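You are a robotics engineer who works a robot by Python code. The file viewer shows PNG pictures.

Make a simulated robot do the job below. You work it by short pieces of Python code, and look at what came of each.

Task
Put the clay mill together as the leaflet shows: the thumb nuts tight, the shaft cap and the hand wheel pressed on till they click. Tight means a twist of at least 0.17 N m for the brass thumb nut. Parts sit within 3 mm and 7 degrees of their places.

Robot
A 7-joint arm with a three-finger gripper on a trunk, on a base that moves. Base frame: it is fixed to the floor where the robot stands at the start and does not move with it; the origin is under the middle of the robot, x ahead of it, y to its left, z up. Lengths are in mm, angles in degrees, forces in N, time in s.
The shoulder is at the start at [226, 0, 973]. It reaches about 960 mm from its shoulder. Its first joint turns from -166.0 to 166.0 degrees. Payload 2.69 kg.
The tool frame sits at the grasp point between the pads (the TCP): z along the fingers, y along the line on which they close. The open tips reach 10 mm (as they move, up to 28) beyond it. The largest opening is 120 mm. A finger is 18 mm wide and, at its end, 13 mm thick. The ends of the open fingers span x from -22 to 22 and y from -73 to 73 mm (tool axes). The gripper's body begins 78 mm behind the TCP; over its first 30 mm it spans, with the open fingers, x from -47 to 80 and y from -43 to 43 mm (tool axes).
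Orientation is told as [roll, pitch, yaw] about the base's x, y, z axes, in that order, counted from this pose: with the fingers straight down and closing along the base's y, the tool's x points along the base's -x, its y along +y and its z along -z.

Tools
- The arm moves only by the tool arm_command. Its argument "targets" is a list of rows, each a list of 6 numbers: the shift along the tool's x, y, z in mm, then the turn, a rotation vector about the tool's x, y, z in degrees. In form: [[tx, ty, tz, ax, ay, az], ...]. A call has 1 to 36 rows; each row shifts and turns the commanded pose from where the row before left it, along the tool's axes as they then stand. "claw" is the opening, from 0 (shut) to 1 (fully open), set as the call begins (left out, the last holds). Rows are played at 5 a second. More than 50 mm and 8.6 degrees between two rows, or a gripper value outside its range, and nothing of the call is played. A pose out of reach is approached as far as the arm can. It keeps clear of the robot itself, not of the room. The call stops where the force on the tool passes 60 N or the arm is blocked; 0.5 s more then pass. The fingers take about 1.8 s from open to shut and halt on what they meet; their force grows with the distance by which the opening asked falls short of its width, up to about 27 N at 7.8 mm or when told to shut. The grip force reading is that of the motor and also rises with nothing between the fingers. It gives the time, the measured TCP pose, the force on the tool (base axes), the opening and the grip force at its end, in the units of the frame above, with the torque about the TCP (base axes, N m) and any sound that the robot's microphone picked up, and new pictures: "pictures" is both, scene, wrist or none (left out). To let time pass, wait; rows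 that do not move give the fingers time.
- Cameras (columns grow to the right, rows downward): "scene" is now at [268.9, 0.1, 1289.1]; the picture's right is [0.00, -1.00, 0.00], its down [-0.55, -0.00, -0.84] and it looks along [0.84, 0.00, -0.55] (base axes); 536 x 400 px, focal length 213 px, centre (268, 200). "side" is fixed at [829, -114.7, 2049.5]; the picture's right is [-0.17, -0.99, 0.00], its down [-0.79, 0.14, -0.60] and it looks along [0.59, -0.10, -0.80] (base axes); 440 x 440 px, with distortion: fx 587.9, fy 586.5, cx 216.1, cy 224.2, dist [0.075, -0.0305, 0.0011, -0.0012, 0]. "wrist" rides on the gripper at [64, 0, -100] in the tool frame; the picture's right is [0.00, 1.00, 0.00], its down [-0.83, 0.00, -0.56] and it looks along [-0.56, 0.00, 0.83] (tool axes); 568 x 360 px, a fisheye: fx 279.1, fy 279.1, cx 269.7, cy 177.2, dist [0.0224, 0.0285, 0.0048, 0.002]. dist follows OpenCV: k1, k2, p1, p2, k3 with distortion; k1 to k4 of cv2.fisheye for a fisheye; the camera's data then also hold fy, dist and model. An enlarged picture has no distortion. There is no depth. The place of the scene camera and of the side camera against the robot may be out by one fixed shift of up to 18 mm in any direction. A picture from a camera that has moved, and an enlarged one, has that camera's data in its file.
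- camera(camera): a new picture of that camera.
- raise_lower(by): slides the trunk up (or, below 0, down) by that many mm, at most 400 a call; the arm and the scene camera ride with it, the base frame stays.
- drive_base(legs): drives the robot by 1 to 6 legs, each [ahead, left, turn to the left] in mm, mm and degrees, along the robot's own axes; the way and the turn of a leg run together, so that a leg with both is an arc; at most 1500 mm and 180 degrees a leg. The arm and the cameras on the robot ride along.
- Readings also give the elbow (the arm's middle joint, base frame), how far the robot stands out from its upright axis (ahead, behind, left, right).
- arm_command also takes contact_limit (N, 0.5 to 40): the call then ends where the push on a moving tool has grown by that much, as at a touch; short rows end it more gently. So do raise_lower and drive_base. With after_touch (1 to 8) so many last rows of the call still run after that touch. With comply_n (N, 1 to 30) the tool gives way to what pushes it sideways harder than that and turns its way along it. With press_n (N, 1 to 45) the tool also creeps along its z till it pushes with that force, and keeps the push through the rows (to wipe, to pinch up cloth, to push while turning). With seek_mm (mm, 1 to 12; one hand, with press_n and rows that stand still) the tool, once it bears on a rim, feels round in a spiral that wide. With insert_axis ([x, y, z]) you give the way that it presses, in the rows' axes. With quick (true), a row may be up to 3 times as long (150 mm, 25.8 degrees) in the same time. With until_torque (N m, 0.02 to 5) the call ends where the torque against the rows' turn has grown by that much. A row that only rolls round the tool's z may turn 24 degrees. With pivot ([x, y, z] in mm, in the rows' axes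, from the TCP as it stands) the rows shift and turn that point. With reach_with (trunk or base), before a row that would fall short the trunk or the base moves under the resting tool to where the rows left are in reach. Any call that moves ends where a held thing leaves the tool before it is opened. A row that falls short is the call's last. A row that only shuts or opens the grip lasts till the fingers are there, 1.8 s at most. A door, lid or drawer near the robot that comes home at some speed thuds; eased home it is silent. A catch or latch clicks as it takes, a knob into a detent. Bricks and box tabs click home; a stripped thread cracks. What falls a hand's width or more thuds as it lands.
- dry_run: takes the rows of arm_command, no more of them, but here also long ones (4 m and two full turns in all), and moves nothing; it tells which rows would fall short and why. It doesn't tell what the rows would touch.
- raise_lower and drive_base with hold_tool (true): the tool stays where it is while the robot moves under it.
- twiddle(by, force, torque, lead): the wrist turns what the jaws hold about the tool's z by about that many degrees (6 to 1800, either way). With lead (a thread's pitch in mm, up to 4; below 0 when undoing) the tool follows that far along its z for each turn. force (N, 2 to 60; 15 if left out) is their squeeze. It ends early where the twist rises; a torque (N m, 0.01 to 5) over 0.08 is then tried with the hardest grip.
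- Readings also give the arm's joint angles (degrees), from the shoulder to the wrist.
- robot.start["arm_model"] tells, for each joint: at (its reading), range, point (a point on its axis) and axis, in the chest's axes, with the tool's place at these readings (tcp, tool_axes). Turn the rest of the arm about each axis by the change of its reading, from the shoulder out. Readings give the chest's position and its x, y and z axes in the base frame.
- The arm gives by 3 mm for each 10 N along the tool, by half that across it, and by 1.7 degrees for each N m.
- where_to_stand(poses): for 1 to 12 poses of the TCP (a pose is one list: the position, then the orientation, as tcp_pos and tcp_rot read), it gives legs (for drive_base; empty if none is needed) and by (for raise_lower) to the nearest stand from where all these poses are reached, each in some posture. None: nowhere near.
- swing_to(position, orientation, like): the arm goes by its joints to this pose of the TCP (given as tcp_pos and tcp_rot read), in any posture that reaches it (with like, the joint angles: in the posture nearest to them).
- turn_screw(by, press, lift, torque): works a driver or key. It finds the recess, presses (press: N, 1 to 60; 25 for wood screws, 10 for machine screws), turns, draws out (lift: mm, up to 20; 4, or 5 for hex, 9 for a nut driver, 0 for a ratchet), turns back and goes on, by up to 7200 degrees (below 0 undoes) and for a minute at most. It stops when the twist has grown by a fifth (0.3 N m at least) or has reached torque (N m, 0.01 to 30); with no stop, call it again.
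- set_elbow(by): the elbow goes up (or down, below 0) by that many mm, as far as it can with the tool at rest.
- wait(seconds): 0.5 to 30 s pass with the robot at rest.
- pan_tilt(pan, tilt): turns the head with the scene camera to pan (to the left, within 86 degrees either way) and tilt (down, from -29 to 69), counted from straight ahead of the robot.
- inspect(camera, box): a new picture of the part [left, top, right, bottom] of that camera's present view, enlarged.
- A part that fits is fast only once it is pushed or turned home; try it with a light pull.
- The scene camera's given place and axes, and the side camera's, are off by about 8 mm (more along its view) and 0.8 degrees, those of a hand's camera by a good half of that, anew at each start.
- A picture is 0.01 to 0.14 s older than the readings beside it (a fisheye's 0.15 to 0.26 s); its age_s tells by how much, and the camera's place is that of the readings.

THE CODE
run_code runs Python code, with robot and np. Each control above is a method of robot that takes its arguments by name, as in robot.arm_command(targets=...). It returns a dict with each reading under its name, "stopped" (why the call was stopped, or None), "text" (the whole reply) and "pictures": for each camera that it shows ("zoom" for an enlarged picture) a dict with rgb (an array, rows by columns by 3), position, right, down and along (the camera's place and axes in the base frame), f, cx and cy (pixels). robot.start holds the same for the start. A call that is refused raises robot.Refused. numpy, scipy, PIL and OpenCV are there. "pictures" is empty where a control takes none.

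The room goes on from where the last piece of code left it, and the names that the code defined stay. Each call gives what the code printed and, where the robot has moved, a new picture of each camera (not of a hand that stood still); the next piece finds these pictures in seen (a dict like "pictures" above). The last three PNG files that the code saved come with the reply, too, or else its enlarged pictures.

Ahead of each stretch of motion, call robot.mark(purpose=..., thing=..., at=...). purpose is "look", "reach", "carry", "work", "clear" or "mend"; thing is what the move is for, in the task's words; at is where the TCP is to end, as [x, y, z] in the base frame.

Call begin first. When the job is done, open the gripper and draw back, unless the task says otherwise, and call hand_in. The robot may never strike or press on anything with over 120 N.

Request:
begin()

```text
The code runs in /workdir/runs/start0.
time_s: 0.0
tcp_pos: [571.3, 56.7, 1132.3]
tcp_rot: [0.3, -0.2, 0.0]
contact_force: [-0.7, 0.4, -0.3]
wrist_torque: [0.01, -0.02, -0.02]
width: 120.1
grip_force: 0.1
joint angles: [54.7, 123.8, -52.2, 97.7, -46.7, 115.2, -114.9]
elbow: [416.0, -219.6, 1190.8]
trunk travel left (down, up): [-550.0, 63.0]
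robot x, y, heading: [2.4, 0.7, 0.3]
stands out: [619.0, 306.0, 306.0, 306.0]
chest position: [125.7, -1.1, 973.4]
chest axes: [[1.0, 0.0, 0.0], [0.0, 1.0, 0.0], [0.0, 0.0, 1.0]]
head pan, tilt: [0.1, 33.2]
at 0 s; pictures: scene, wrist, side
```

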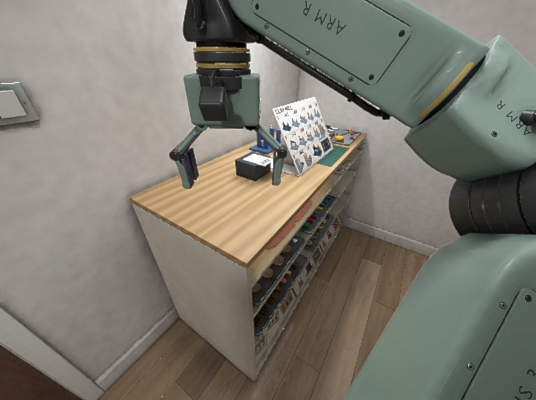

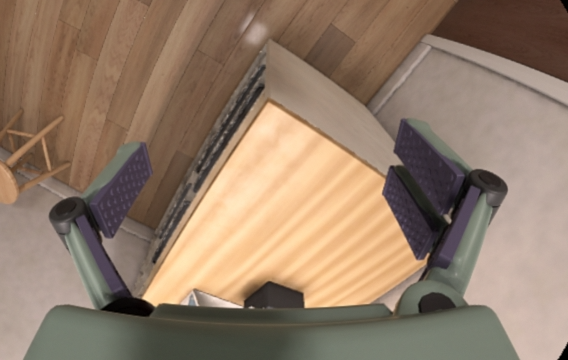

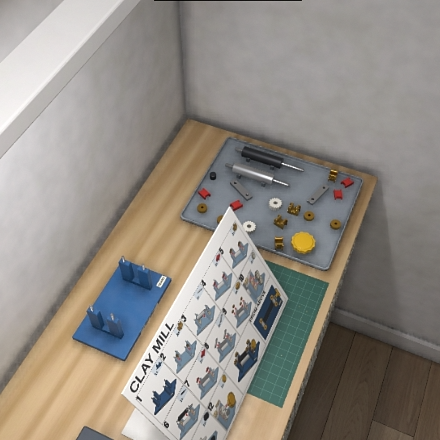

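```python
from PIL import Image
import json
print(robot.start.keys())
print(robot.start['arm_model'])
for k,v in robot.start['pictures'].items():
    print(k,{a:b for a,b in v.items() if a!='rgb'})
r=robot.inspect(camera='side',box=[110,200,300,440])
Image.fromarray(r['pictures']['zoom']['rgb']).save('a.png')
print(r['text'], r['pictures']['zoom']['rgb'].shape)
r=robot.inspect(camera='side',box=[175,120,375,280])
Image.fromarray(r['pictures']['zoom']['rgb']).save('b.png')
r=robot.inspect(camera='scene',box=[230,85,370,190])
Image.fromarray(r['pictures']['zoom']['rgb']).save('c.png')
```

```text
dict_keys(['stopped', 'text', 'time_s', 'tcp_pos', 'tcp_rot', 'contact_force', 'wrist_torque', 'width', 'grip_force', 'joint angles', 'elbow', 'trunk travel left (down, up)', 'robot x, y, heading', 'stands out', 'chest position', 'chest axes', 'head pan, tilt', 'pictures', 'arm_model'])
{'at': [54.74, 123.76, -52.19, 97.72, -46.74, 115.16, -114.89], 'range': [[-164.0, 164.0], [-66.0, 124.0], [-147.0, 147.0], [2.0, 147.0], [-164.0, 164.0], [-115.0, 115.0], [-172.0, 172.0]], 'point': [[100.0, 0.0, 100.0], [100.0, 0.0, 0.0], [151.8, -73.3, 60.0], [288.6, -218.5, 218.0], [351.3, -144.4, 289.5], [444.3, 56.0, 394.8], [444.5, 56.4, 324.8]], 'axis': [[0.0, 0.0, -1.0], [-0.8165, -0.5773, 0.0], [0.48, -0.6788, 0.5557], [-0.754, 0.0046, 0.6568], [0.3799, 0.8188, 0.4304], [-0.907, 0.4212, -0.0008], [0.0031, 0.0049, -1.0]], 'slides': [False, False, False, False, False, False, False], 'tcp': [445.0, 57.2, 159.4], 'tool_axes': [[-1.0, 0.0003, -0.0031], [0.0003, 1.0, 0.0049], [0.0031, 0.0049, -1.0]]}
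scene {'position': array([2.6890e+02, 1.0000e-01, 1.2891e+03]), 'right': array([ 0.0014, -1.    ,  0.    ]), 'down': array([-5.473e-01, -8.000e-04, -8.369e-01]), 'along': array([ 0.8369,  0.0012, -0.5473]), 'f': 212.9, 'cx': 268.0, 'cy': 200.0, 'age_s': 0.102}
wrist {'position': array([ 506.1,   55.2, 1231.2]), 'right': array([-0.0044,  1.    ,  0.0058]), 'down': array([8.299e-01, 4.000e-04, 5.579e-01]), 'along': array([ 0.5579,  0.0073, -0.8299]), 'f': 279.1, 'cx': 269.7, 'cy': 177.2, 'fy': 279.1, 'dist': array([0.0224, 0.0285, 0.0048, 0.002 ]), 'model': 'fisheye', 'age_s': 0.202}
side {'position': array([ 829. , -114.7, 2049.5]), 'right': array([-0.168 , -0.9858,  0.    ]), 'down': array([-0.7917,  0.135 , -0.5958]), 'along': array([ 0.5874, -0.1001, -0.8031]), 'f': 587.9, 'cx': 216.1, 'cy': 224.2, 'fy': 586.5, 'dist': array([ 0.075 , -0.0305,  0.0011, -0.0012,  0.    ]), 'model': 'radial', 'age_s': 0.082}
1.85 times; it has an f, cx and cy of its own (440, 440, 3)
at 0 s; pictures: a.png, b.png, c.png
```

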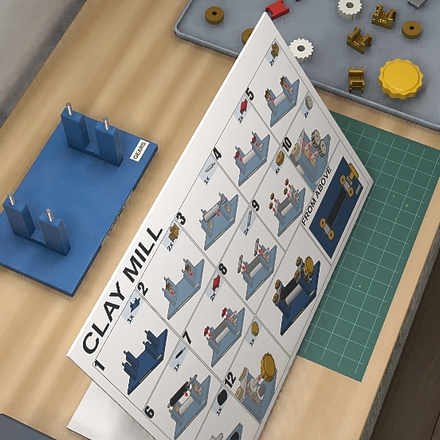

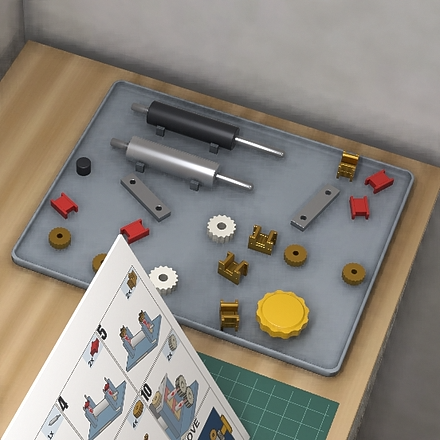

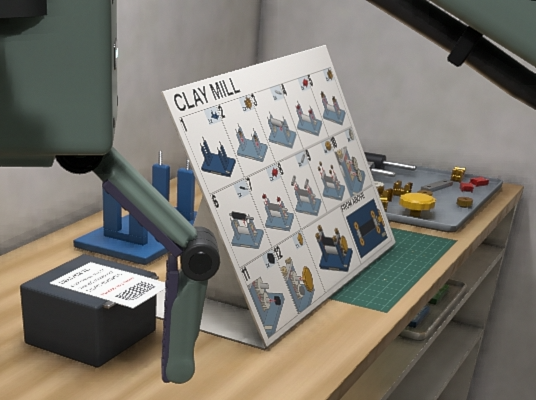

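```python
import cv2
def zoom(cam,box,name=None):
    r=robot.inspect(camera=cam,box=list(box))
    p=r['pictures']['zoom']
    if name: Image.fromarray(p['rgb']).save(name)
    return p
def mosaic(ps,name,cols=2,scale=1):
    ims=[p['rgb'] if isinstance(p,dict) else p for p in ps]
    h=max(i.shape[0] for i in ims); w=max(i.shape[1] for i in ims)
    rows=(len(ims)+cols-1)//cols
    M=np.zeros((rows*h,cols*w,3),np.uint8)
    for k,i in enumerate(ims):
        M[(k//cols)*h:(k//cols)*h+i.shape[0],(k%cols)*w:(k%cols)*w+i.shape[1]]=i
    if scale!=1: M=cv2.resize(M,None,fx=scale,fy=scale,interpolation=cv2.INTER_CUBIC)
    Image.fromarray(M).save(name)
ps=[zoom('side',b) for b in ([140,360,214,434],[160,310,234,384],[185,255,259,329],[200,215,274,289])]
mosaic(ps,'a.png',2)
ps=[zoom('side',b) for b in ([180,366,254,440],[200,330,274,404],[220,280,294,354],[215,245,289,319])]
mosaic(ps,'b.png',2)
```

```text
at 0 s; pictures: a.png, b.png
```

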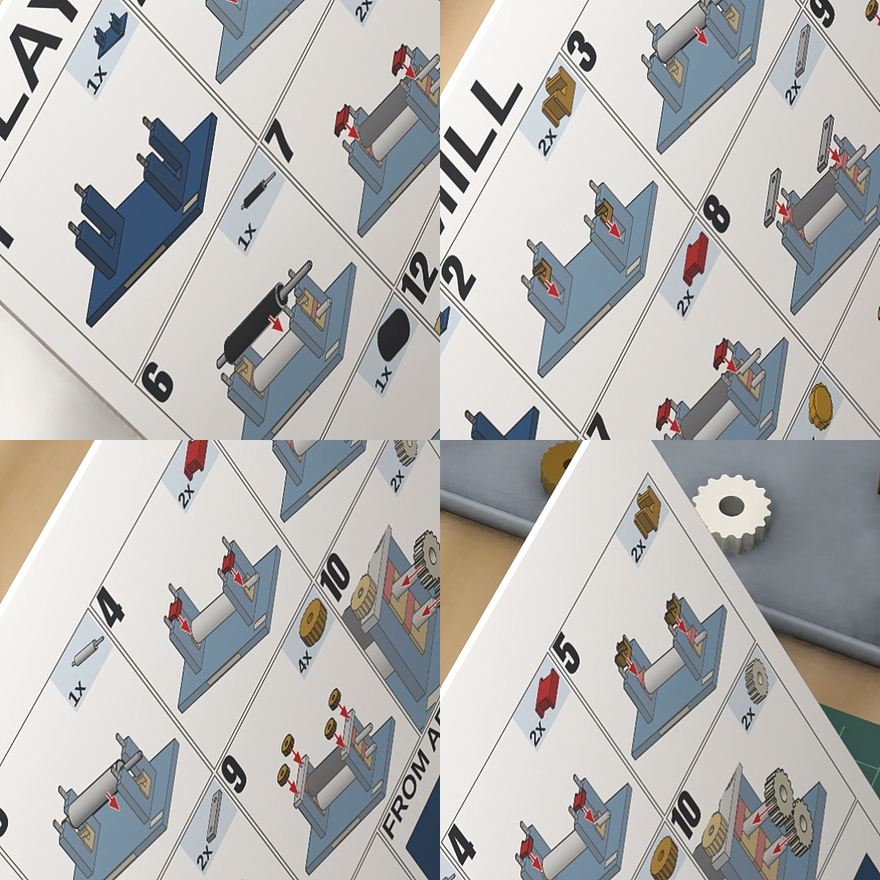

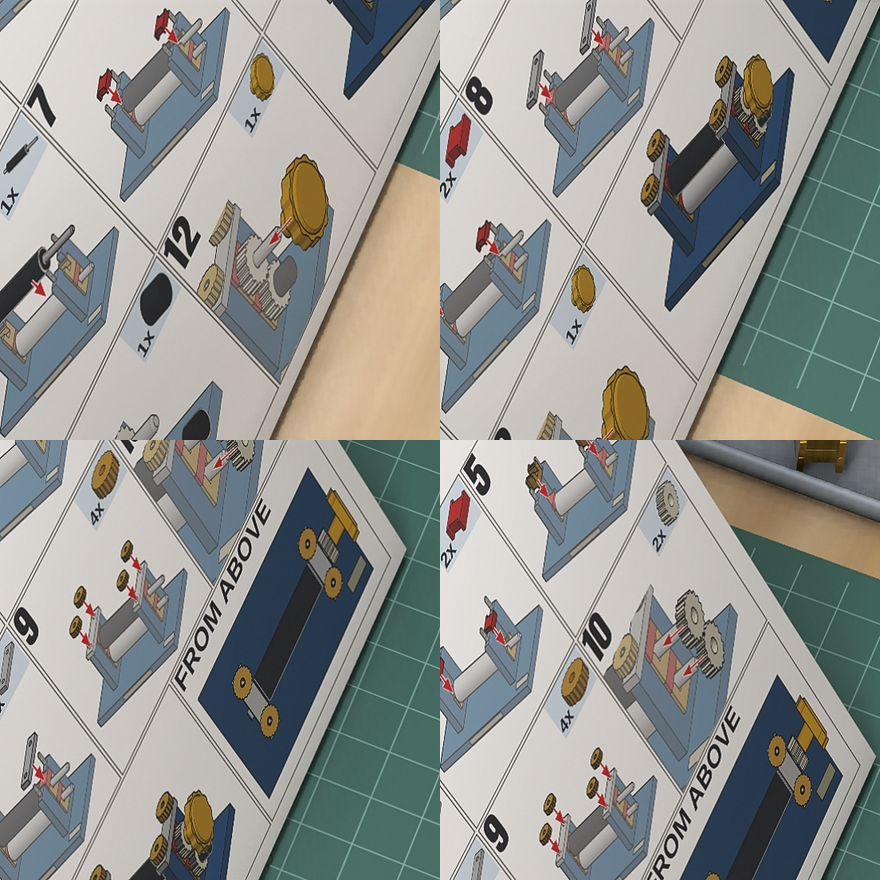

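```python
def ray(p,u,v):
    fx=p['f']; fy=p.get('fy',fx)
    m=p.get('model')
    if m=='fisheye':
        K=np.array([[fx,0,p['cx']],[0,fy,p['cy']],[0,0,1.]])
        xy=cv2.fisheye.undistortPoints(np.array([[[u,v]]],float),K,np.array(p['dist'],float).reshape(4,1))[0,0]
    elif m=='radial':
        K=np.array([[fx,0,p['cx']],[0,fy,p['cy']],[0,0,1.]])
        xy=cv2.undistortPoints(np.array([[[u,v]]],float),K,np.array(p['dist'],float))[0,0]
    else:
        xy=np.array([(u-p['cx'])/fx,(v-p['cy'])/fy])
    d=xy[0]*np.array(p['right'])+xy[1]*np.array(p['down'])+np.array(p['along'])
    return np.array(p['position'],float),d/np.linalg.norm(d)
def onz(p,u,v,z):
    o,d=ray(p,u,v); return o+d*(z-o[2])/d[2]
def tri(*obs):
    A=np.zeros((3,3));b=np.zeros(3)
    rs=[ray(*o) for o in obs]
    for o,d in rs:
        M=np.eye(3)-np.outer(d,d);A+=M;b+=M@o
    X=np.linalg.solve(A,b)
    return X,[float(np.linalg.norm(np.cross(X-o,d))) for o,d in rs]
def proj(p,X):
    X=np.atleast_2d(np.array(X,float))-np.array(p['position'])
    c=np.stack([X@p['right'],X@p['down'],X@p['along']],1)
    fx=p['f']; fy=p.get('fy',fx); m=p.get('model')
    K=np.array([[fx,0,p['cx']],[0,fy,p['cy']],[0,0,1.]])
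    if m=='fisheye':
        uv,_=cv2.fisheye.projectPoints(c.reshape(-1,1,3),np.zeros(3),np.zeros(3),K,np.array(p['dist'],float).reshape(4,1))
    else:
        uv,_=cv2.projectPoints(c.reshape(-1,1,3),np.zeros(3),np.zeros(3),K,np.array(p['dist'],float) if m=='radial' else np.zeros(5))
    return uv.reshape(-1,2)
np.set_printoptions(precision=1,suppress=True,linewidth=150)
S0=robot.start['pictures']['scene'];D0=robot.start['pictures']['side'];W0=robot.start['pictures']['wrist']
zs=zoom('scene',[230,85,370,190]); zd=zoom('side',[110,200,300,440]); zt=zoom('side',[175,120,375,280])
print('leaflet top right',tri((zs,327,45),(zd,264,12)))
print('leaflet top left',tri((zs,162,91),(zd,67,355)))
print('leaflet bottom right',tri((zs,397,243),(zd,375,181)))
print('wheel',tri((zs,418,199),(zt,283,311)))
print('table corner far',tri((zs,522,185),(zt,440,168)))
print('table corner near',tri((S0,247,266),(W0,269,100)))
print('table corner near floor',onz(S0,256,381,0))
for z in (850,870,890):
    print(z,onz(S0,247,266,z),onz(S0,131,198,z),onz(D0,377,177,z),onz(D0,189,119,z),onz(D0,270,440,z))
```

```text
leaflet top right (array([1544.9, -259.6, 1125.1]), [3.2726942728559494, 3.2726942728558996])
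leaflet top left (array([1197.9,  -19.6, 1124.6]), [4.082268839677878, 4.082268839677893])
leaflet bottom right (array([1461.9, -386. ,  863. ]), [6.637866005248862, 6.637866005248902])
wheel (array([1592.7, -449.9,  890.7]), [7.204660736727149, 7.204660736727167])
table corner far (array([1787.4, -702.5,  858.5]), [6.237334903838969, 6.237334903839184])
table corner near (array([630.6,  55.6, 851.1]), [1.4542243901143492, 1.454224390114431])
table corner near floor [649.4  58.4   0. ]
850 [632.   54.3 850. ] [953.6 524.9 850. ] [1789.9 -717.3  850. ] [2098.1 -250.7  850. ] [1163. -280.  850.]
870 [615.5  51.8 870. ] [922.4 501.  870. ] [1773.9 -707.3  870. ] [2076.9 -248.4  870. ] [1157.4 -277.3  870. ]
890 [598.9  49.4 890. ] [891.2 477.1 890. ] [1757.9 -697.2  890. ] [2055.7 -246.2  890. ] [1151.8 -274.5  890. ]
at 0 s; pictures: 013_zoom.png, 014_zoom.png, 015_zoom.png
```

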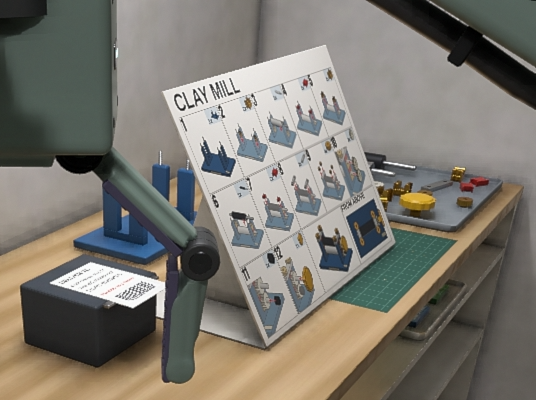

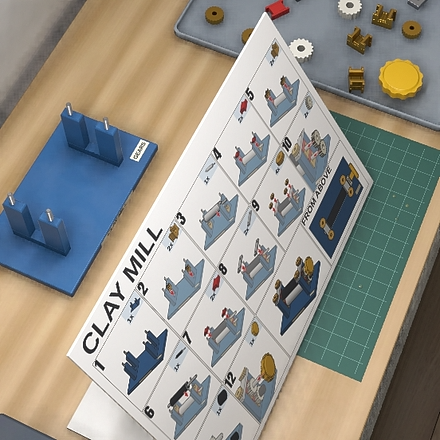

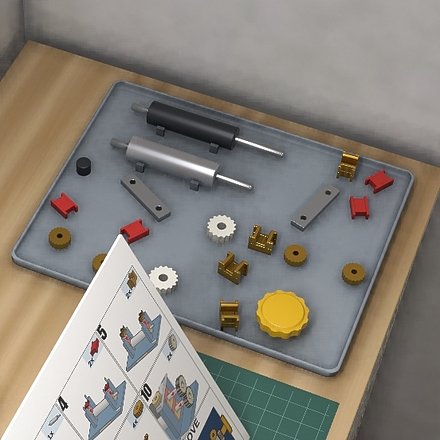

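```python
ps=[zoom('side',b) for b in ([65,250,175,360],[100,250,174,324],[70,295,144,369])]
ps.append(zoom('scene',[235,115,300,185]))
mosaic(ps,'a.png',2)
ps=[zoom('side',b) for b in ([190,135,264,209],[240,135,314,209],[290,160,364,234],[255,190,329,264])]
mosaic(ps,'b.png',2)
ps=[zoom('side',b) for b in ([185,175,259,249],[50,400,130,440])]+[zoom('scene',[240,145,290,180]),zoom('wrist',[0,80,160,240])]
mosaic(ps,'c.png',2)
U=np.array([0.832,-0.554,0]);V=np.array([0.554,0.832,0]);O=np.array([632,54,0.])
def uv(X): X=np.array(X)-O; return np.array([X@U,X@V,X[2]])
for px in [(72,338),(124,359),(171,277),(120,258)]: print(uv(onz(D0,*px,862)))
for px in [(180,217),(330,270),(370,175),(227,137)]: print(uv(onz(D0,*px,858)))
for px in [(60,120),(66,165),(20,110)]: print(onz(W0,*px,0),uv(onz(W0,*px,0)))
for px in [(150,235),(50,190)]: print('wall',onz(W0,*px,0),uv(onz(W0,*px,0)))
```

```text
[651.1 488.1 862. ]
[653.8 360.4 862. ]
[877.2 360.7 862. ]
[875.4 496.7 862. ]
[1048.3  421.2  858. ]
[1050.7   25.3  858. ]
[1382.6   18.4  858. ]
[1358.9  425.1  858. ]
[  953.2 -1095.4     0. ] [ 904.  -778.4    0. ]
[ 1244.9 -1174.3     0. ] [1190.4 -682.4    0. ]
[  864.6 -1385.1     0. ] [  990.8 -1068.5     0. ]
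wall [1800.4 -733.3    0. ] [1408.3   -7.7    0. ]
wall [ 1438.5 -1414.8     0. ] [1484.7 -775.2    0. ]
at 0 s; pictures: a.png, b.png, c.png
```

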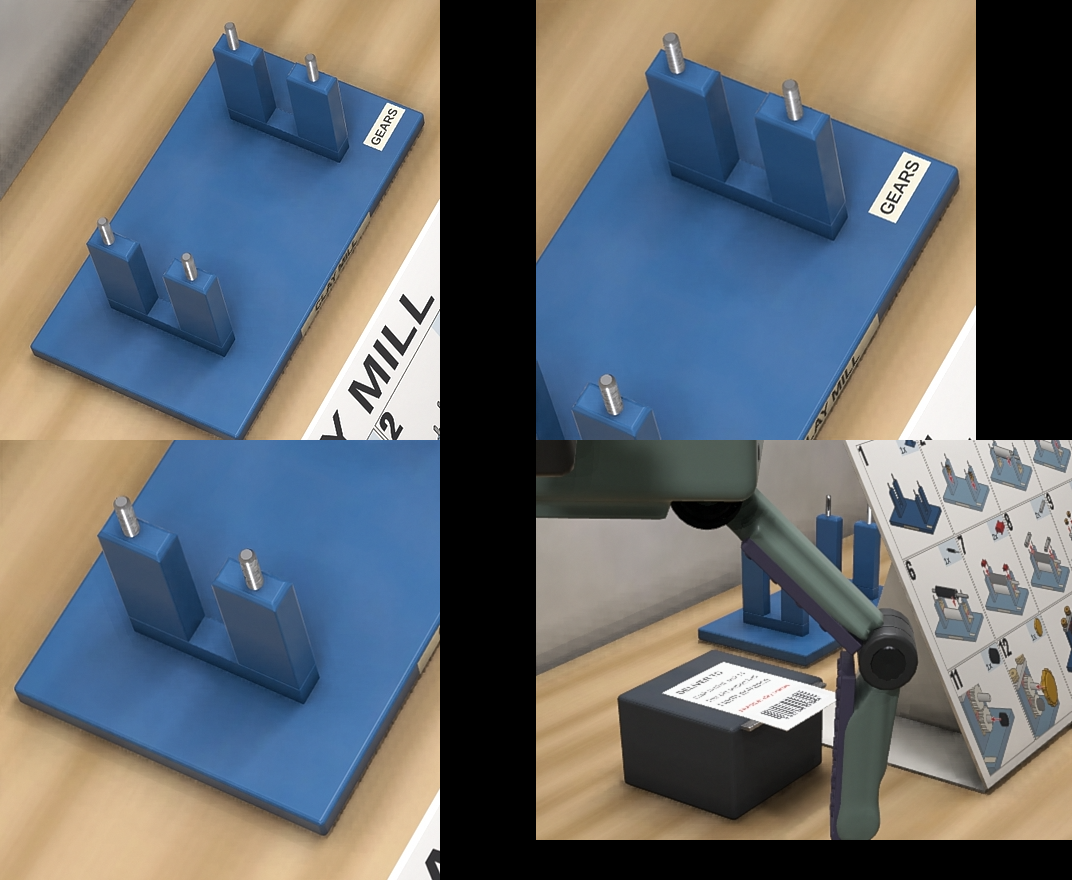

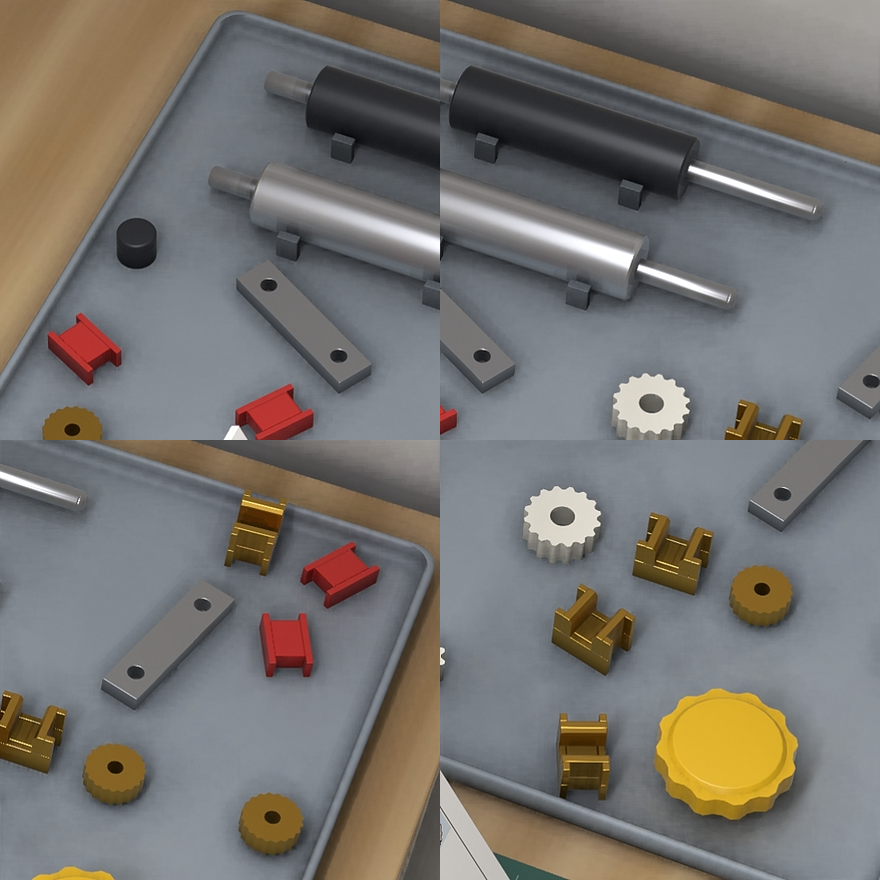

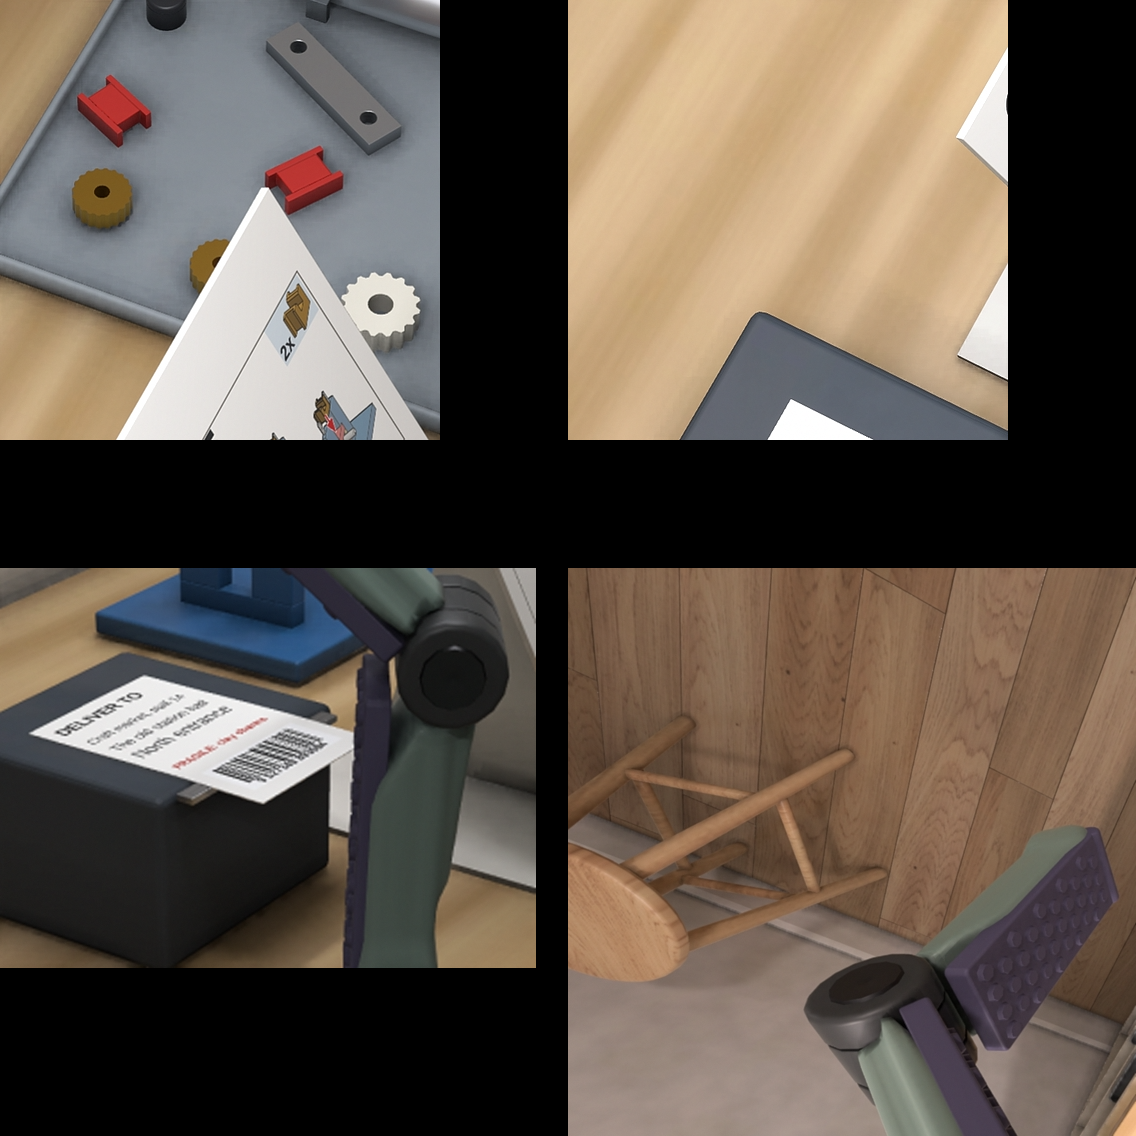

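```python
zw=ps[3]
for px in [(125,152),(284,187),(316,307),(177,280)]: print(onz(zw,*px,0),uv(onz(zw,*px,0)))
for px in [(10,270),(330,395)]: print('wall',uv(onz(zw,*px,0)))
# rectified leaflet from side camera
TL,TR,BR=[np.array(x) for x in ([1197.9,-19.6,1124.6],[1544.9,-259.6,1125.1],[1461.9,-386,863])]
def rectify(cam,P0,ex,ey,W,H,ppm,boxes):
    out=np.zeros((int(H*ppm),int(W*ppm),3),np.uint8)
    xs,ys=np.meshgrid(np.arange(out.shape[1])/ppm,np.arange(out.shape[0])/ppm)
    X=P0+xs[...,None]*ex+ys[...,None]*ey
    for b in boxes:
        p=zoom(cam,b)
        c=(X-p['position']); z=c@p['along']
        mu=(p['f']*(c@p['right'])/z+p['cx']).astype(np.float32); mv=(p['f']*(c@p['down'])/z+p['cy']).astype(np.float32)
        h,w=p['rgb'].shape[:2]
        m=(mu>2)&(mu<w-3)&(mv>2)&(mv<h-3)
        im=cv2.remap(p['rgb'],mu,mv,cv2.INTER_CUBIC)
        out[m]=im[m]
    return out
ex=(TR-TL);Wd=np.linalg.norm(ex);ex/=Wd; ey=BR-TR;Hd=np.linalg.norm(ey);ey/=Hd
boxes=[[x,y,x+74,y+74] for x in (115,175,230) for y in (200,260,320,366)]
im=rectify('side',TL-ex*10-ey*10,ex,ey,Wd+20,Hd+20,3.5,boxes)
Image.fromarray(im).save('a.png');print(Wd,Hd)
```

```text
[  867.7 -1360.4     0. ] [  979.6 -1046.2     0. ]
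[  941.8 -1067.8     0. ] [ 879.3 -761.7    0. ]
[ 1243.3 -1139.3     0. ] [1169.6 -654.1    0. ]
[ 1169.  -1432.5     0. ] [1270.3 -939.2    0. ]
wall [ 1455.2 -1263.7     0. ]
wall [1451.3 -576.3    0. ]
421.911424353501 302.59274611265874
at 0 s; pictures: a.png
```

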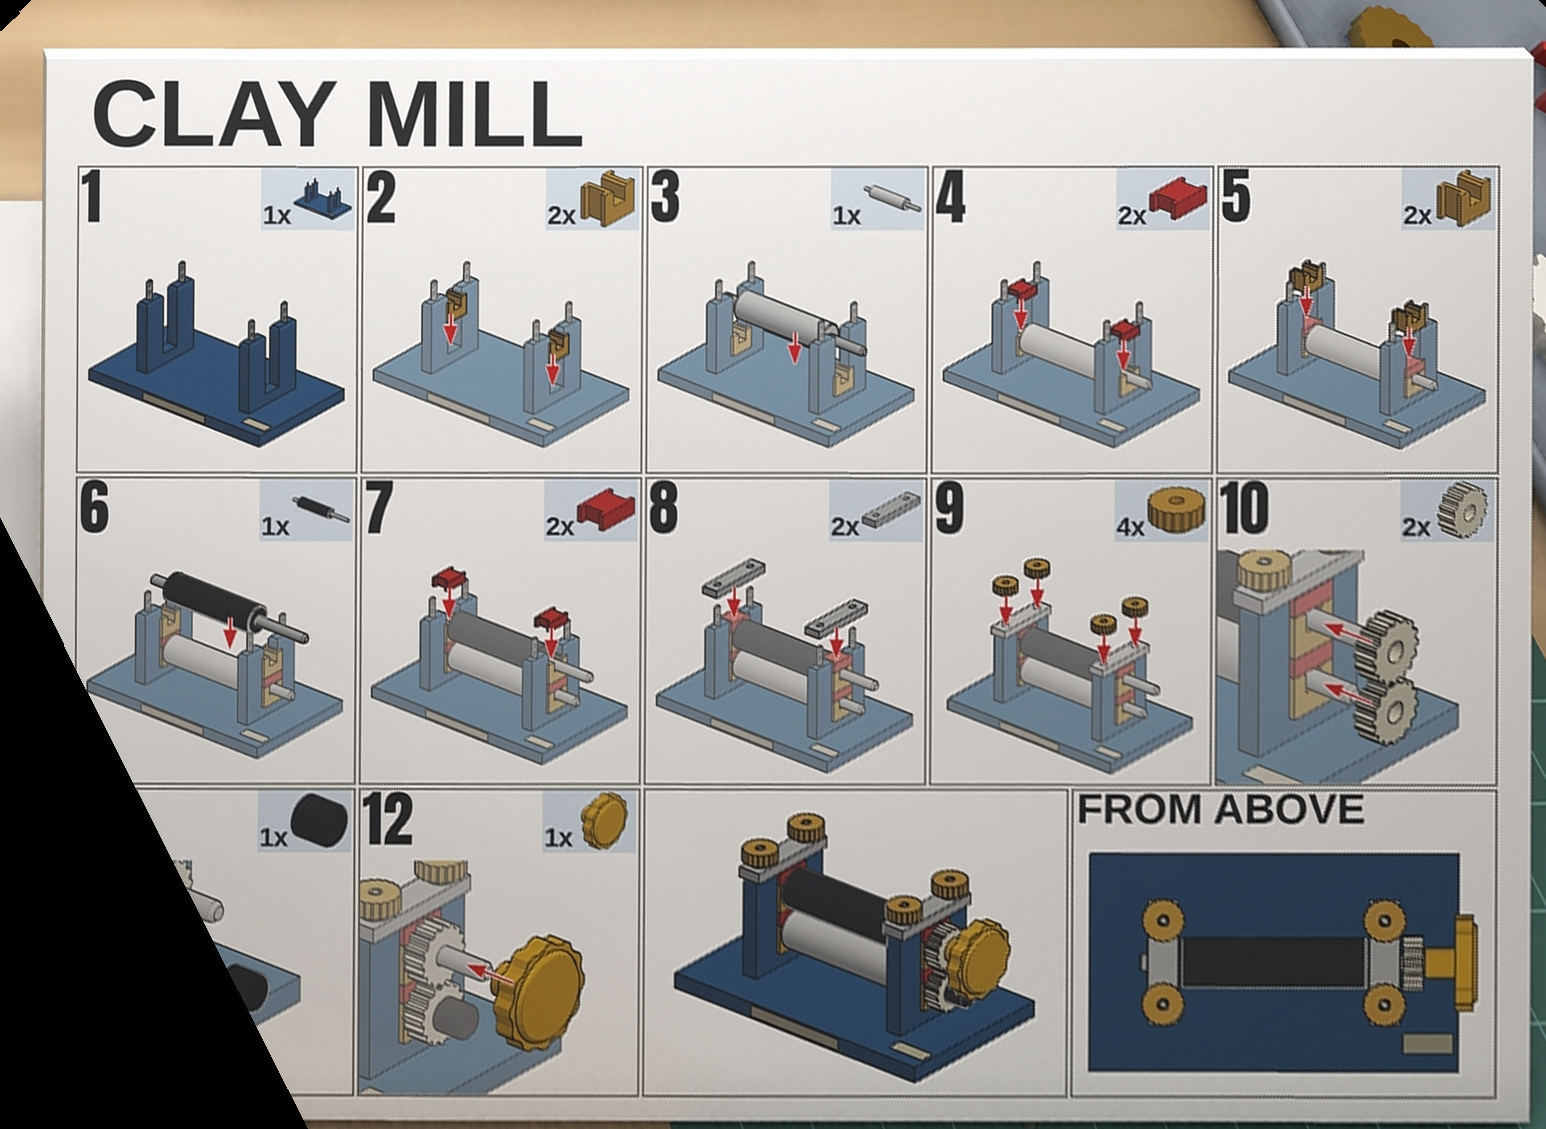

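```python
from scipy.spatial.transform import Rotation as Rot
from scipy.optimize import least_squares, minimize
AM=robot.start['arm_model']
q0=np.array(AM['at']);PT=np.array(AM['point']);AX=np.array(AM['axis']);AX=AX/np.linalg.norm(AX,axis=1)[:,None];RG=np.array(AM['range'])
R0=np.array([[-1,0,0],[0,1,0],[0,0,-1.]])
def rpy2R(r): return Rot.from_euler('xyz',r,degrees=True).as_matrix()@R0
def R2rpy(R): return Rot.from_matrix(R@R0.T).as_euler('xyz',degrees=True)
print(rpy2R(robot.start['tcp_rot']).round(4).tolist(),AM['tool_axes'])
def fk(q):
    R=np.eye(3);t=np.zeros(3);pts=[]
    for i in range(7):
        pts.append(R@PT[i]+t)
        Ri=Rot.from_rotvec(AX[i]*np.radians(q[i]-q0[i])).as_matrix()
        t=t+R@(PT[i]-Ri@PT[i]);R=R@Ri
    return R@np.array(AM['tcp'])+t,R@np.array(AM['tool_axes']).T,np.array(pts)
print(fk([0,90,0,0,0,0,0]))
# overlay of links on the scene picture
ch=np.array(robot.start['chest position'])
im=cv2.resize(S0['rgb'],None,fx=2,fy=2,interpolation=cv2.INTER_CUBIC)
for a,b,rad in [(4,5,45),(1,3,60)]:
  for t in np.linspace(0,1,6):
    X=ch+PT[a]*(1-t)+PT[b]*t
    d=X-S0['position']; 
    if d@S0['along']<60: continue
    e1=np.cross(d,PT[b]-PT[a]);e1/=np.linalg.norm(e1)
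    for s in (-1,0,1):
        p=proj(S0,X+s*rad*e1)[0]*2
        cv2.circle(im,(int(p[0]),int(p[1])),4,(255,0,0) if s else (0,255,0),-1)
Image.fromarray(im).save('a.png')
r=robot.dry_run(targets=[[0,-200,100,0,0,0]]);print(r['text'])
```

```text
[[-1.0, -0.0, 0.0035], [-0.0, 1.0, 0.0052], [-0.0035, 0.0052, -1.0]] [[-1.0, 0.0003, -0.0031], [0.0003, 1.0, 0.0049], [0.0031, 0.0049, -1.0]]
(array([1055.4,   -0. ,   -0.1]), array([[-0.,  0.,  1.],
       [-0.,  1., -0.],
       [-1., -0., -0.]]), array([[100. ,   0. , 100. ],
       [100. ,   0. ,   0. ],
       [208. ,  -0. ,   0. ],
       [460. ,   0. ,  35.2],
       [575.3,   0. ,  -0.1],
       [820. ,   0. ,  -0.1],
       [890. ,  -0. ,  -0.1]]))
every row is in reach
at 0 s; pictures: scene, wrist, side, a.png
```

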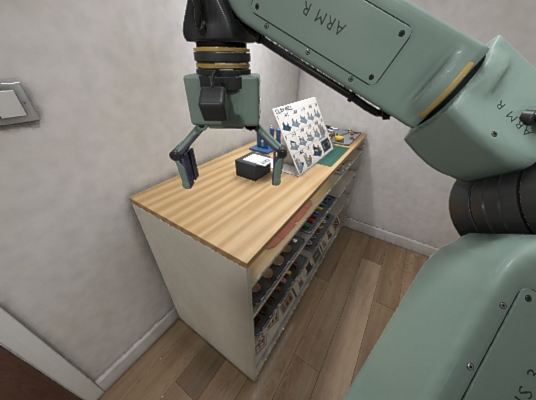

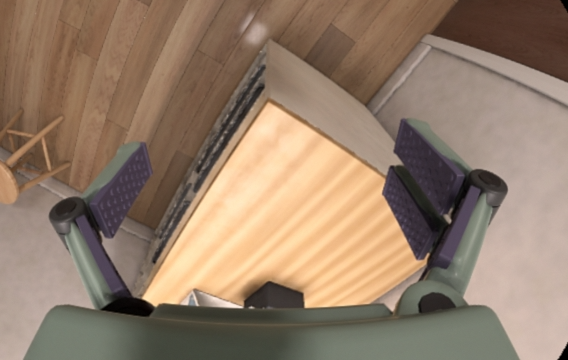

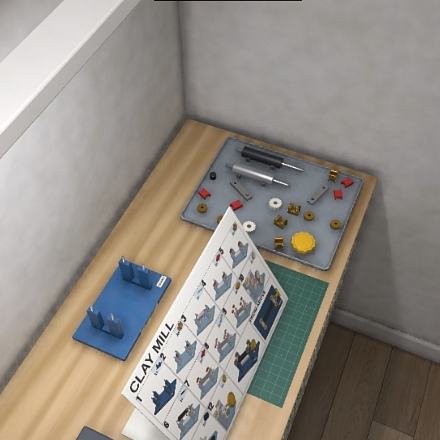

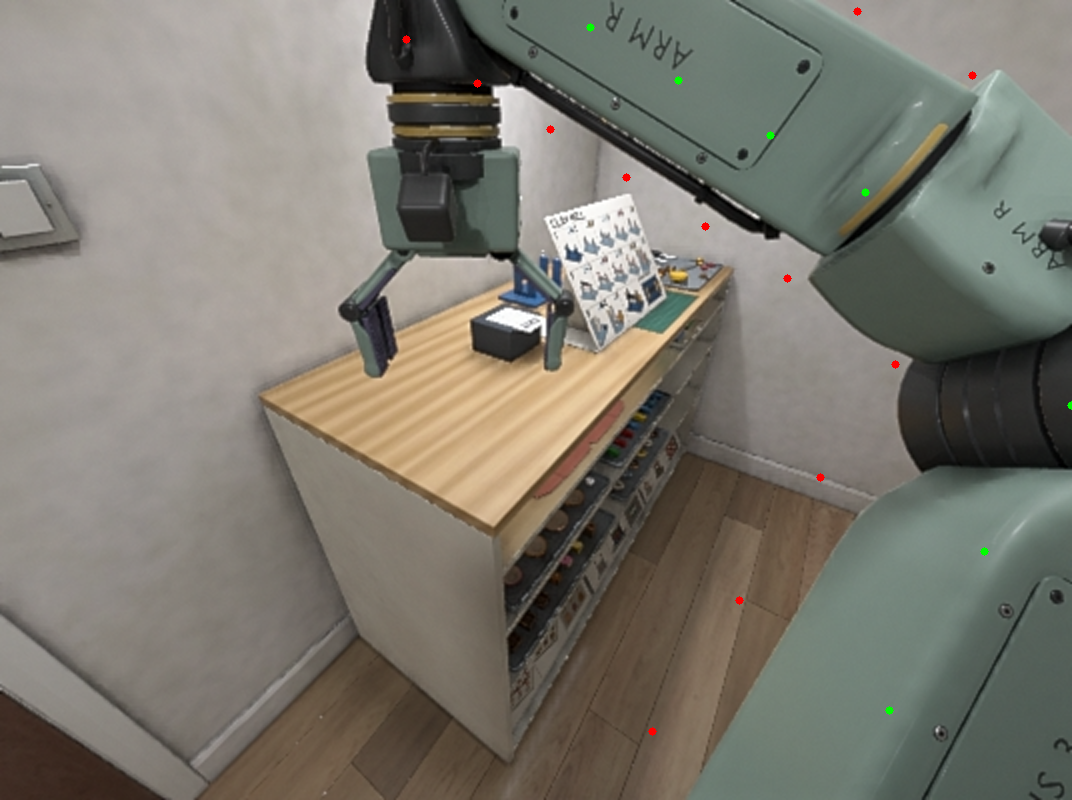

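```python
def ik(p,R,qi,w_el=None,el=None):
    # p,R in chest frame; optional elbow height el
    def res(q):
        t,Rq,pts=fk(q)
        r=list(t-p)+list(200*Rot.from_matrix(Rq@R.T).as_rotvec())
        if el is not None: r.append(0.02*(pts[3][2]-el))
        r+=list(0.002*(q-qi))
        return r
    s=least_squares(res,np.clip(qi,RG[:,0]+.01,RG[:,1]-.01),bounds=(RG[:,0],RG[:,1]))
    return s.x,np.linalg.norm(s.fun[:6])
def seg_d(a,b,c,d,n=40):
    A=a+np.linspace(0,1,n)[:,None]*(b-a);B=c+np.linspace(0,1,n*2)[:,None]*(d-c)
    return np.linalg.norm(A[:,None]-B[None],axis=2).min()
LT=[np.array([512,252,1125.]),np.array([934,245,1125.]),np.array([934,94,858.])]
def test(uc,vc,P,Rt,el,qi):
    C=np.array([uc,vc+124,1036.]);M=np.array([[0,-1,0],[1,0,0],[0,0,1.]]) # chest->table
    q,e=ik(M.T@(np.array(P)-C),M.T@Rt,qi,el=el)
    pts=fk(q)[2]@M.T+C
    cl=min(seg_d(pts[i],pts[j],LT[k],LT[k+1]) for i,j in [(1,3),(3,4),(4,5)] for k in (0,1))
    return q,e,pts[3],cl
Rd=np.array([[0,-1,0],[-1,0,0],[0,0,-1.]])  # x=-v, y=-u, z down (columns)
for uc in (750,830,900,980):
    for P in ([700,425,905],[840,425,905],[1330,60,885],[1300,300,885]):
        for el in (260,170):
            q,e,E,cl=test(uc,-325,P,Rd,el,np.array([40,110,-50,80,-40,60,-100.]))
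            print(uc,P,el,q,round(e,1),E,round(cl))
```

```text
750 [700, 425, 905] 260 [  40.3  124.  -107.5   95.   -55.9   72.7 -136.1] 0.0 [ 921.4  152.8 1228.5] 85
750 [700, 425, 905] 170 [  41.8  119.4 -102.4   95.   -61.    76.8 -133.5] 0.0 [ 935.9  158.6 1205.9] 72
750 [840, 425, 905] 260 [  54.6  124.  -108.3   93.7  -55.5   72.7 -151.9] 0.0 [ 979.   102.7 1228.1] 74
750 [840, 425, 905] 170 [  56.1  119.4 -103.1   93.7  -60.6   76.8 -149.3] 0.0 [ 994.4  104.5 1205.9] 62
750 [1330, 60, 885] 260 [ 118.1  117.  -104.7  104.8  -89.9   66.8 -172. ] 113.1 [1052.5 -223.9 1191.6] 297
750 [1330, 60, 885] 170 [ 118.1  116.9 -104.6  104.8  -90.    66.9 -172. ] 113.1 [1052.7 -224.1 1191.1] 297
750 [1300, 300, 885] 260 [  89.6  103.2  -95.7   79.5  -89.9   81.1 -172. ] 89.0 [1101.   -63.4 1115. ] 255
750 [1300, 300, 885] 170 [  89.6  103.2  -95.7   79.5  -89.9   81.1 -172. ] 89.0 [1101.   -63.4 1114.7] 255
830 [700, 425, 905] 260 [  29.6  124.  -109.6   91.8  -54.8   72.8 -129.4] 0.0 [ 952.1  180.6 1227.5] 92
830 [700, 425, 905] 170 [  31.2  119.5 -104.3   91.8  -60.    76.7 -126.8] 0.0 [ 965.5  188.2 1205.9] 75
830 [840, 425, 905] 260 [  47.2  124.  -107.2   95.5  -56.1   72.7 -142.3] 0.0 [1030.5  130.4 1228.7] 82
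830 [840, 425, 905] 170 [  48.6  119.3 -102.    95.5  -61.1   76.8 -139.7] 0.0 [1045.5  134.6 1205.9] 75
830 [1330, 60, 885] 260 [ 122.   103.   -88.3  111.1  -89.9   88.1 -172. ] 86.1 [1145.9 -256.8 1118.2] 278
830 [1330, 60, 885] 170 [ 122.   102.9  -88.2  111.1  -89.9   88.2 -172. ] 86.1 [1146.1 -256.9 1117.5] 278
830 [1300, 300, 885] 260 [  89.9   98.   -87.    85.7  -89.8   91.4 -172. ] 55.8 [1186.2  -65.2 1087.7] 256
830 [1300, 300, 885] 170 [  89.9   97.9  -86.9   85.7  -89.9   91.5 -172. ] 55.8 [1186.3  -65.1 1087.2] 256
900 [700, 425, 905] 260 [  19.   124.  -113.3   86.6  -52.8   72.9 -125.4] 0.0 [ 969.3  199.  1225.7] 93
900 [700, 425, 905] 170 [  20.9  119.8 -107.6   86.6  -58.2   76.6 -122.8] 0.0 [ 981.7  207.7 1205.9] 77
900 [840, 425, 905] 260 [  39.1  124.  -107.7   94.7  -55.8   72.7 -135.2] 0.0 [1065.9  156.5 1228.4] 94
900 [840, 425, 905] 170 [  40.6  119.4 -102.5   94.7  -60.9   76.8 -132.5] 0.0 [1080.2  162.6 1205.9] 91
900 [1330, 60, 885] 260 [ 122.1   89.9  -77.1  117.4  -89.8  104.3 -172. ] 58.4 [1223.3 -263.  1043.1] 260
900 [1330, 60, 885] 170 [ 122.    89.7  -76.9  117.4  -89.9  104.5 -172. ] 58.4 [1223.5 -262.8 1042.1] 260
900 [1300, 300, 885] 260 [  89.    93.2  -81.    91.2  -89.6   98.5 -172. ] 25.2 [1258.5  -60.1 1061.4] 255
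900 [1300, 300, 885] 170 [  89.    93.   -80.8   91.2  -89.7   98.7 -172. ] 25.2 [1258.6  -60.  1060.3] 255
980 [700, 425, 905] 260 [   5.3  124.  -120.4   77.7  -48.4   73.1 -123.5] 0.0 [ 978.3  208.9 1222.5] 92
980 [700, 425, 905] 170 [   7.5  120.4 -114.2   77.7  -54.1   76.3 -120.9] 0.0 [ 989.6  218.3 1205.8] 80
980 [840, 425, 905] 260 [  28.2  124.  -110.    91.2  -54.6   72.8 -128.7] 0.0 [1095.1  183.6 1227.3] 107
980 [840, 425, 905] 170 [  29.8  119.6 -104.6   91.2  -59.8   76.7 -126.1] 0.0 [1108.3  191.4 1205.9] 106
980 [1330, 60, 885] 260 [ 121.7   78.8  -69.2  126.6  -88.   115.  -172. ] 22.1 [1299.9 -259.6  978.1] 261
980 [1330, 60, 885] 170 [ 121.7   78.8  -69.2  126.6  -88.1  115.  -172. ] 22.1 [1299.9 -259.6  978. ] 261
980 [1300, 300, 885] 260 [  88.8  111.2  -95.8   99.4  -69.8   81.3 -172. ] 0.3 [1316.1  -58.9 1162.8] 261
980 [1300, 300, 885] 170 [  88.8  110.9  -95.6   99.3  -70.    81.5 -172. ] 0.1 [1316.6  -59.  1161.5] 261
at 0 s; pictures: none, as the robot has not moved
```

```python
robot.mark(purpose='reach',thing='clay mill bench',at=[571,57,1195])
r=robot.raise_lower(by=63);print(r['text'])
robot.mark(purpose='look',thing='floor in front of the bench',at=[571,57,1195])
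r=robot.pan_tilt(pan=-62,tilt=52);print(r['text'])
p=r['pictures']['scene']
im=cv2.resize(p['rgb'],None,fx=2,fy=2,interpolation=cv2.INTER_CUBIC)
def B(u,v,z=0): return O+u*U+v*V+np.array([0,0,z])
for u in range(-500,1200,50):
    for v in (-720,-400):
        X=B(u,v)
        if (X-p['position'])@p['along']>100:
            a=proj(p,X)[0]*2; cv2.circle(im,(int(a[0]),int(a[1])),3,(255,0,0),-1)
Image.fromarray(im).save('a.png')
```

```text
time_s: 1.4
tcp_pos: [571.4, 57.4, 1194.0]
tcp_rot: [0.3, -0.2, -0.1]
contact_force: [-0.4, -0.2, 1.2]
wrist_torque: [-0.02, 0.05, -0.03]
width: 120.1
grip_force: 0.1
joint angles: [54.7, 123.7, -52.2, 97.6, -46.8, 115.2, -114.9]
elbow: [415.2, -220.1, 1253.9]
trunk travel left (down, up): [-613.0, 0.0]
robot x, y, heading: [2.4, 0.7, 0.3]
stands out: [619.0, 306.0, 306.0, 306.0]
chest position: [126.9, 0.8, 1035.5]
chest axes: [[1.0, 0.0, -0.0003], [0.0, 1.0, 0.0], [0.0003, 0.0, 1.0]]
head pan, tilt: [0.1, 33.2]
time_s: 3.1
tcp_pos: [571.1, 56.9, 1195.9]
tcp_rot: [0.3, -0.2, 0.0]
contact_force: [0.3, 0.6, 0.3]
wrist_torque: [0.03, -0.01, 0.0]
width: 120.1
grip_force: 0.1
joint angles: [54.7, 123.8, -52.2, 97.6, -46.8, 115.2, -115.0]
elbow: [413.5, -219.8, 1253.9]
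trunk travel left (down, up): [-613.0, 0.0]
robot x, y, heading: [2.4, 0.7, 0.3]
stands out: [619.0, 306.0, 306.0, 306.0]
chest position: [126.7, 0.8, 1035.6]
chest axes: [[1.0, 0.0, 0.0], [0.0, 1.0, 0.0], [0.0, 0.0, 1.0]]
head pan, tilt: [-62.1, 51.9]
at 3 s; pictures: scene, wrist, side, a.png
```

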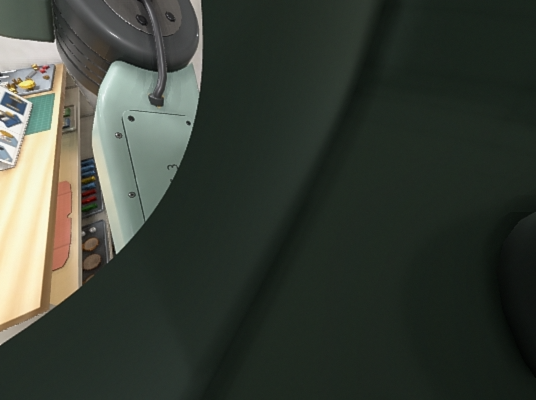

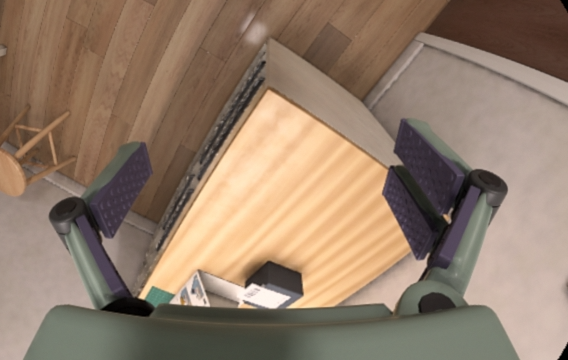

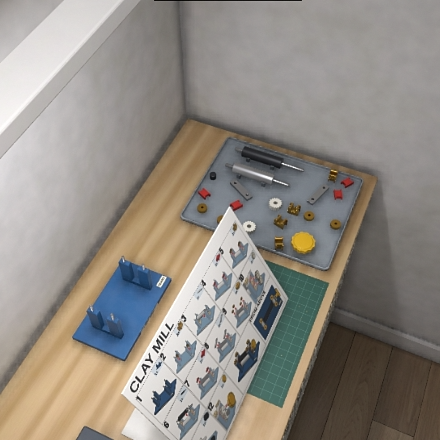

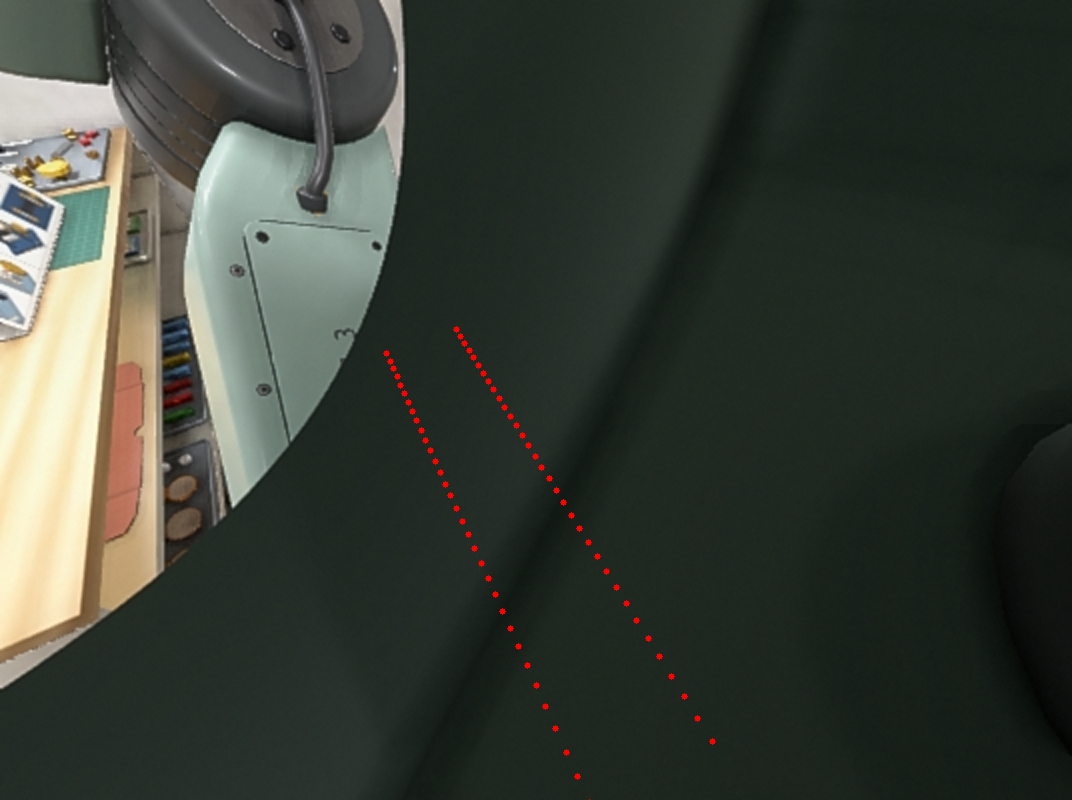

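```python
print({k:v for k,v in seen['scene'].items() if k!='rgb'})
p=seen['wrist']
im=cv2.resize(p['rgb'],None,fx=2,fy=2,interpolation=cv2.INTER_CUBIC)
for u in range(-500,1200,50):
    for v in (-760,-440,-20):
        X=B(u,v)
        a=proj(p,X)[0]*2; cv2.circle(im,(int(a[0]),int(a[1])),3,(255,0,0) if u!=500 else (0,0,255),-1)
Image.fromarray(im).save('a.png')
zw=zoom('wrist',[0,80,160,240],'b.png')
W1=seen['wrist']
print(tri((W0,269,100),(W1,270,88),(S0,247,266)))
print(robot.where_to_stand(poses=[list(B(700,425,905))+[0,0,56],list(B(1330,60,885))+[0,0,-30]])['text'])
```

```text
{'position': array([ 199.5,  -81.9, 1317.5]), 'right': array([-0.9, -0.5,  0. ]), 'down': array([-0.4,  0.7, -0.6]), 'along': array([ 0.3, -0.5, -0.8]), 'f': 212.9, 'cx': 268.0, 'cy': 200.0, 'age_s': 0.078}
(array([631.8,  56.6, 849.4]), [1.0026494791202092, 1.794590805069823, 2.269764894023582])
legs: [[1050.0, -600.0, 0.0], [0.0, 0.0, 30.0]]
by: 0.0
at 3 s; pictures: scene, wrist, side, a.png, b.png
```

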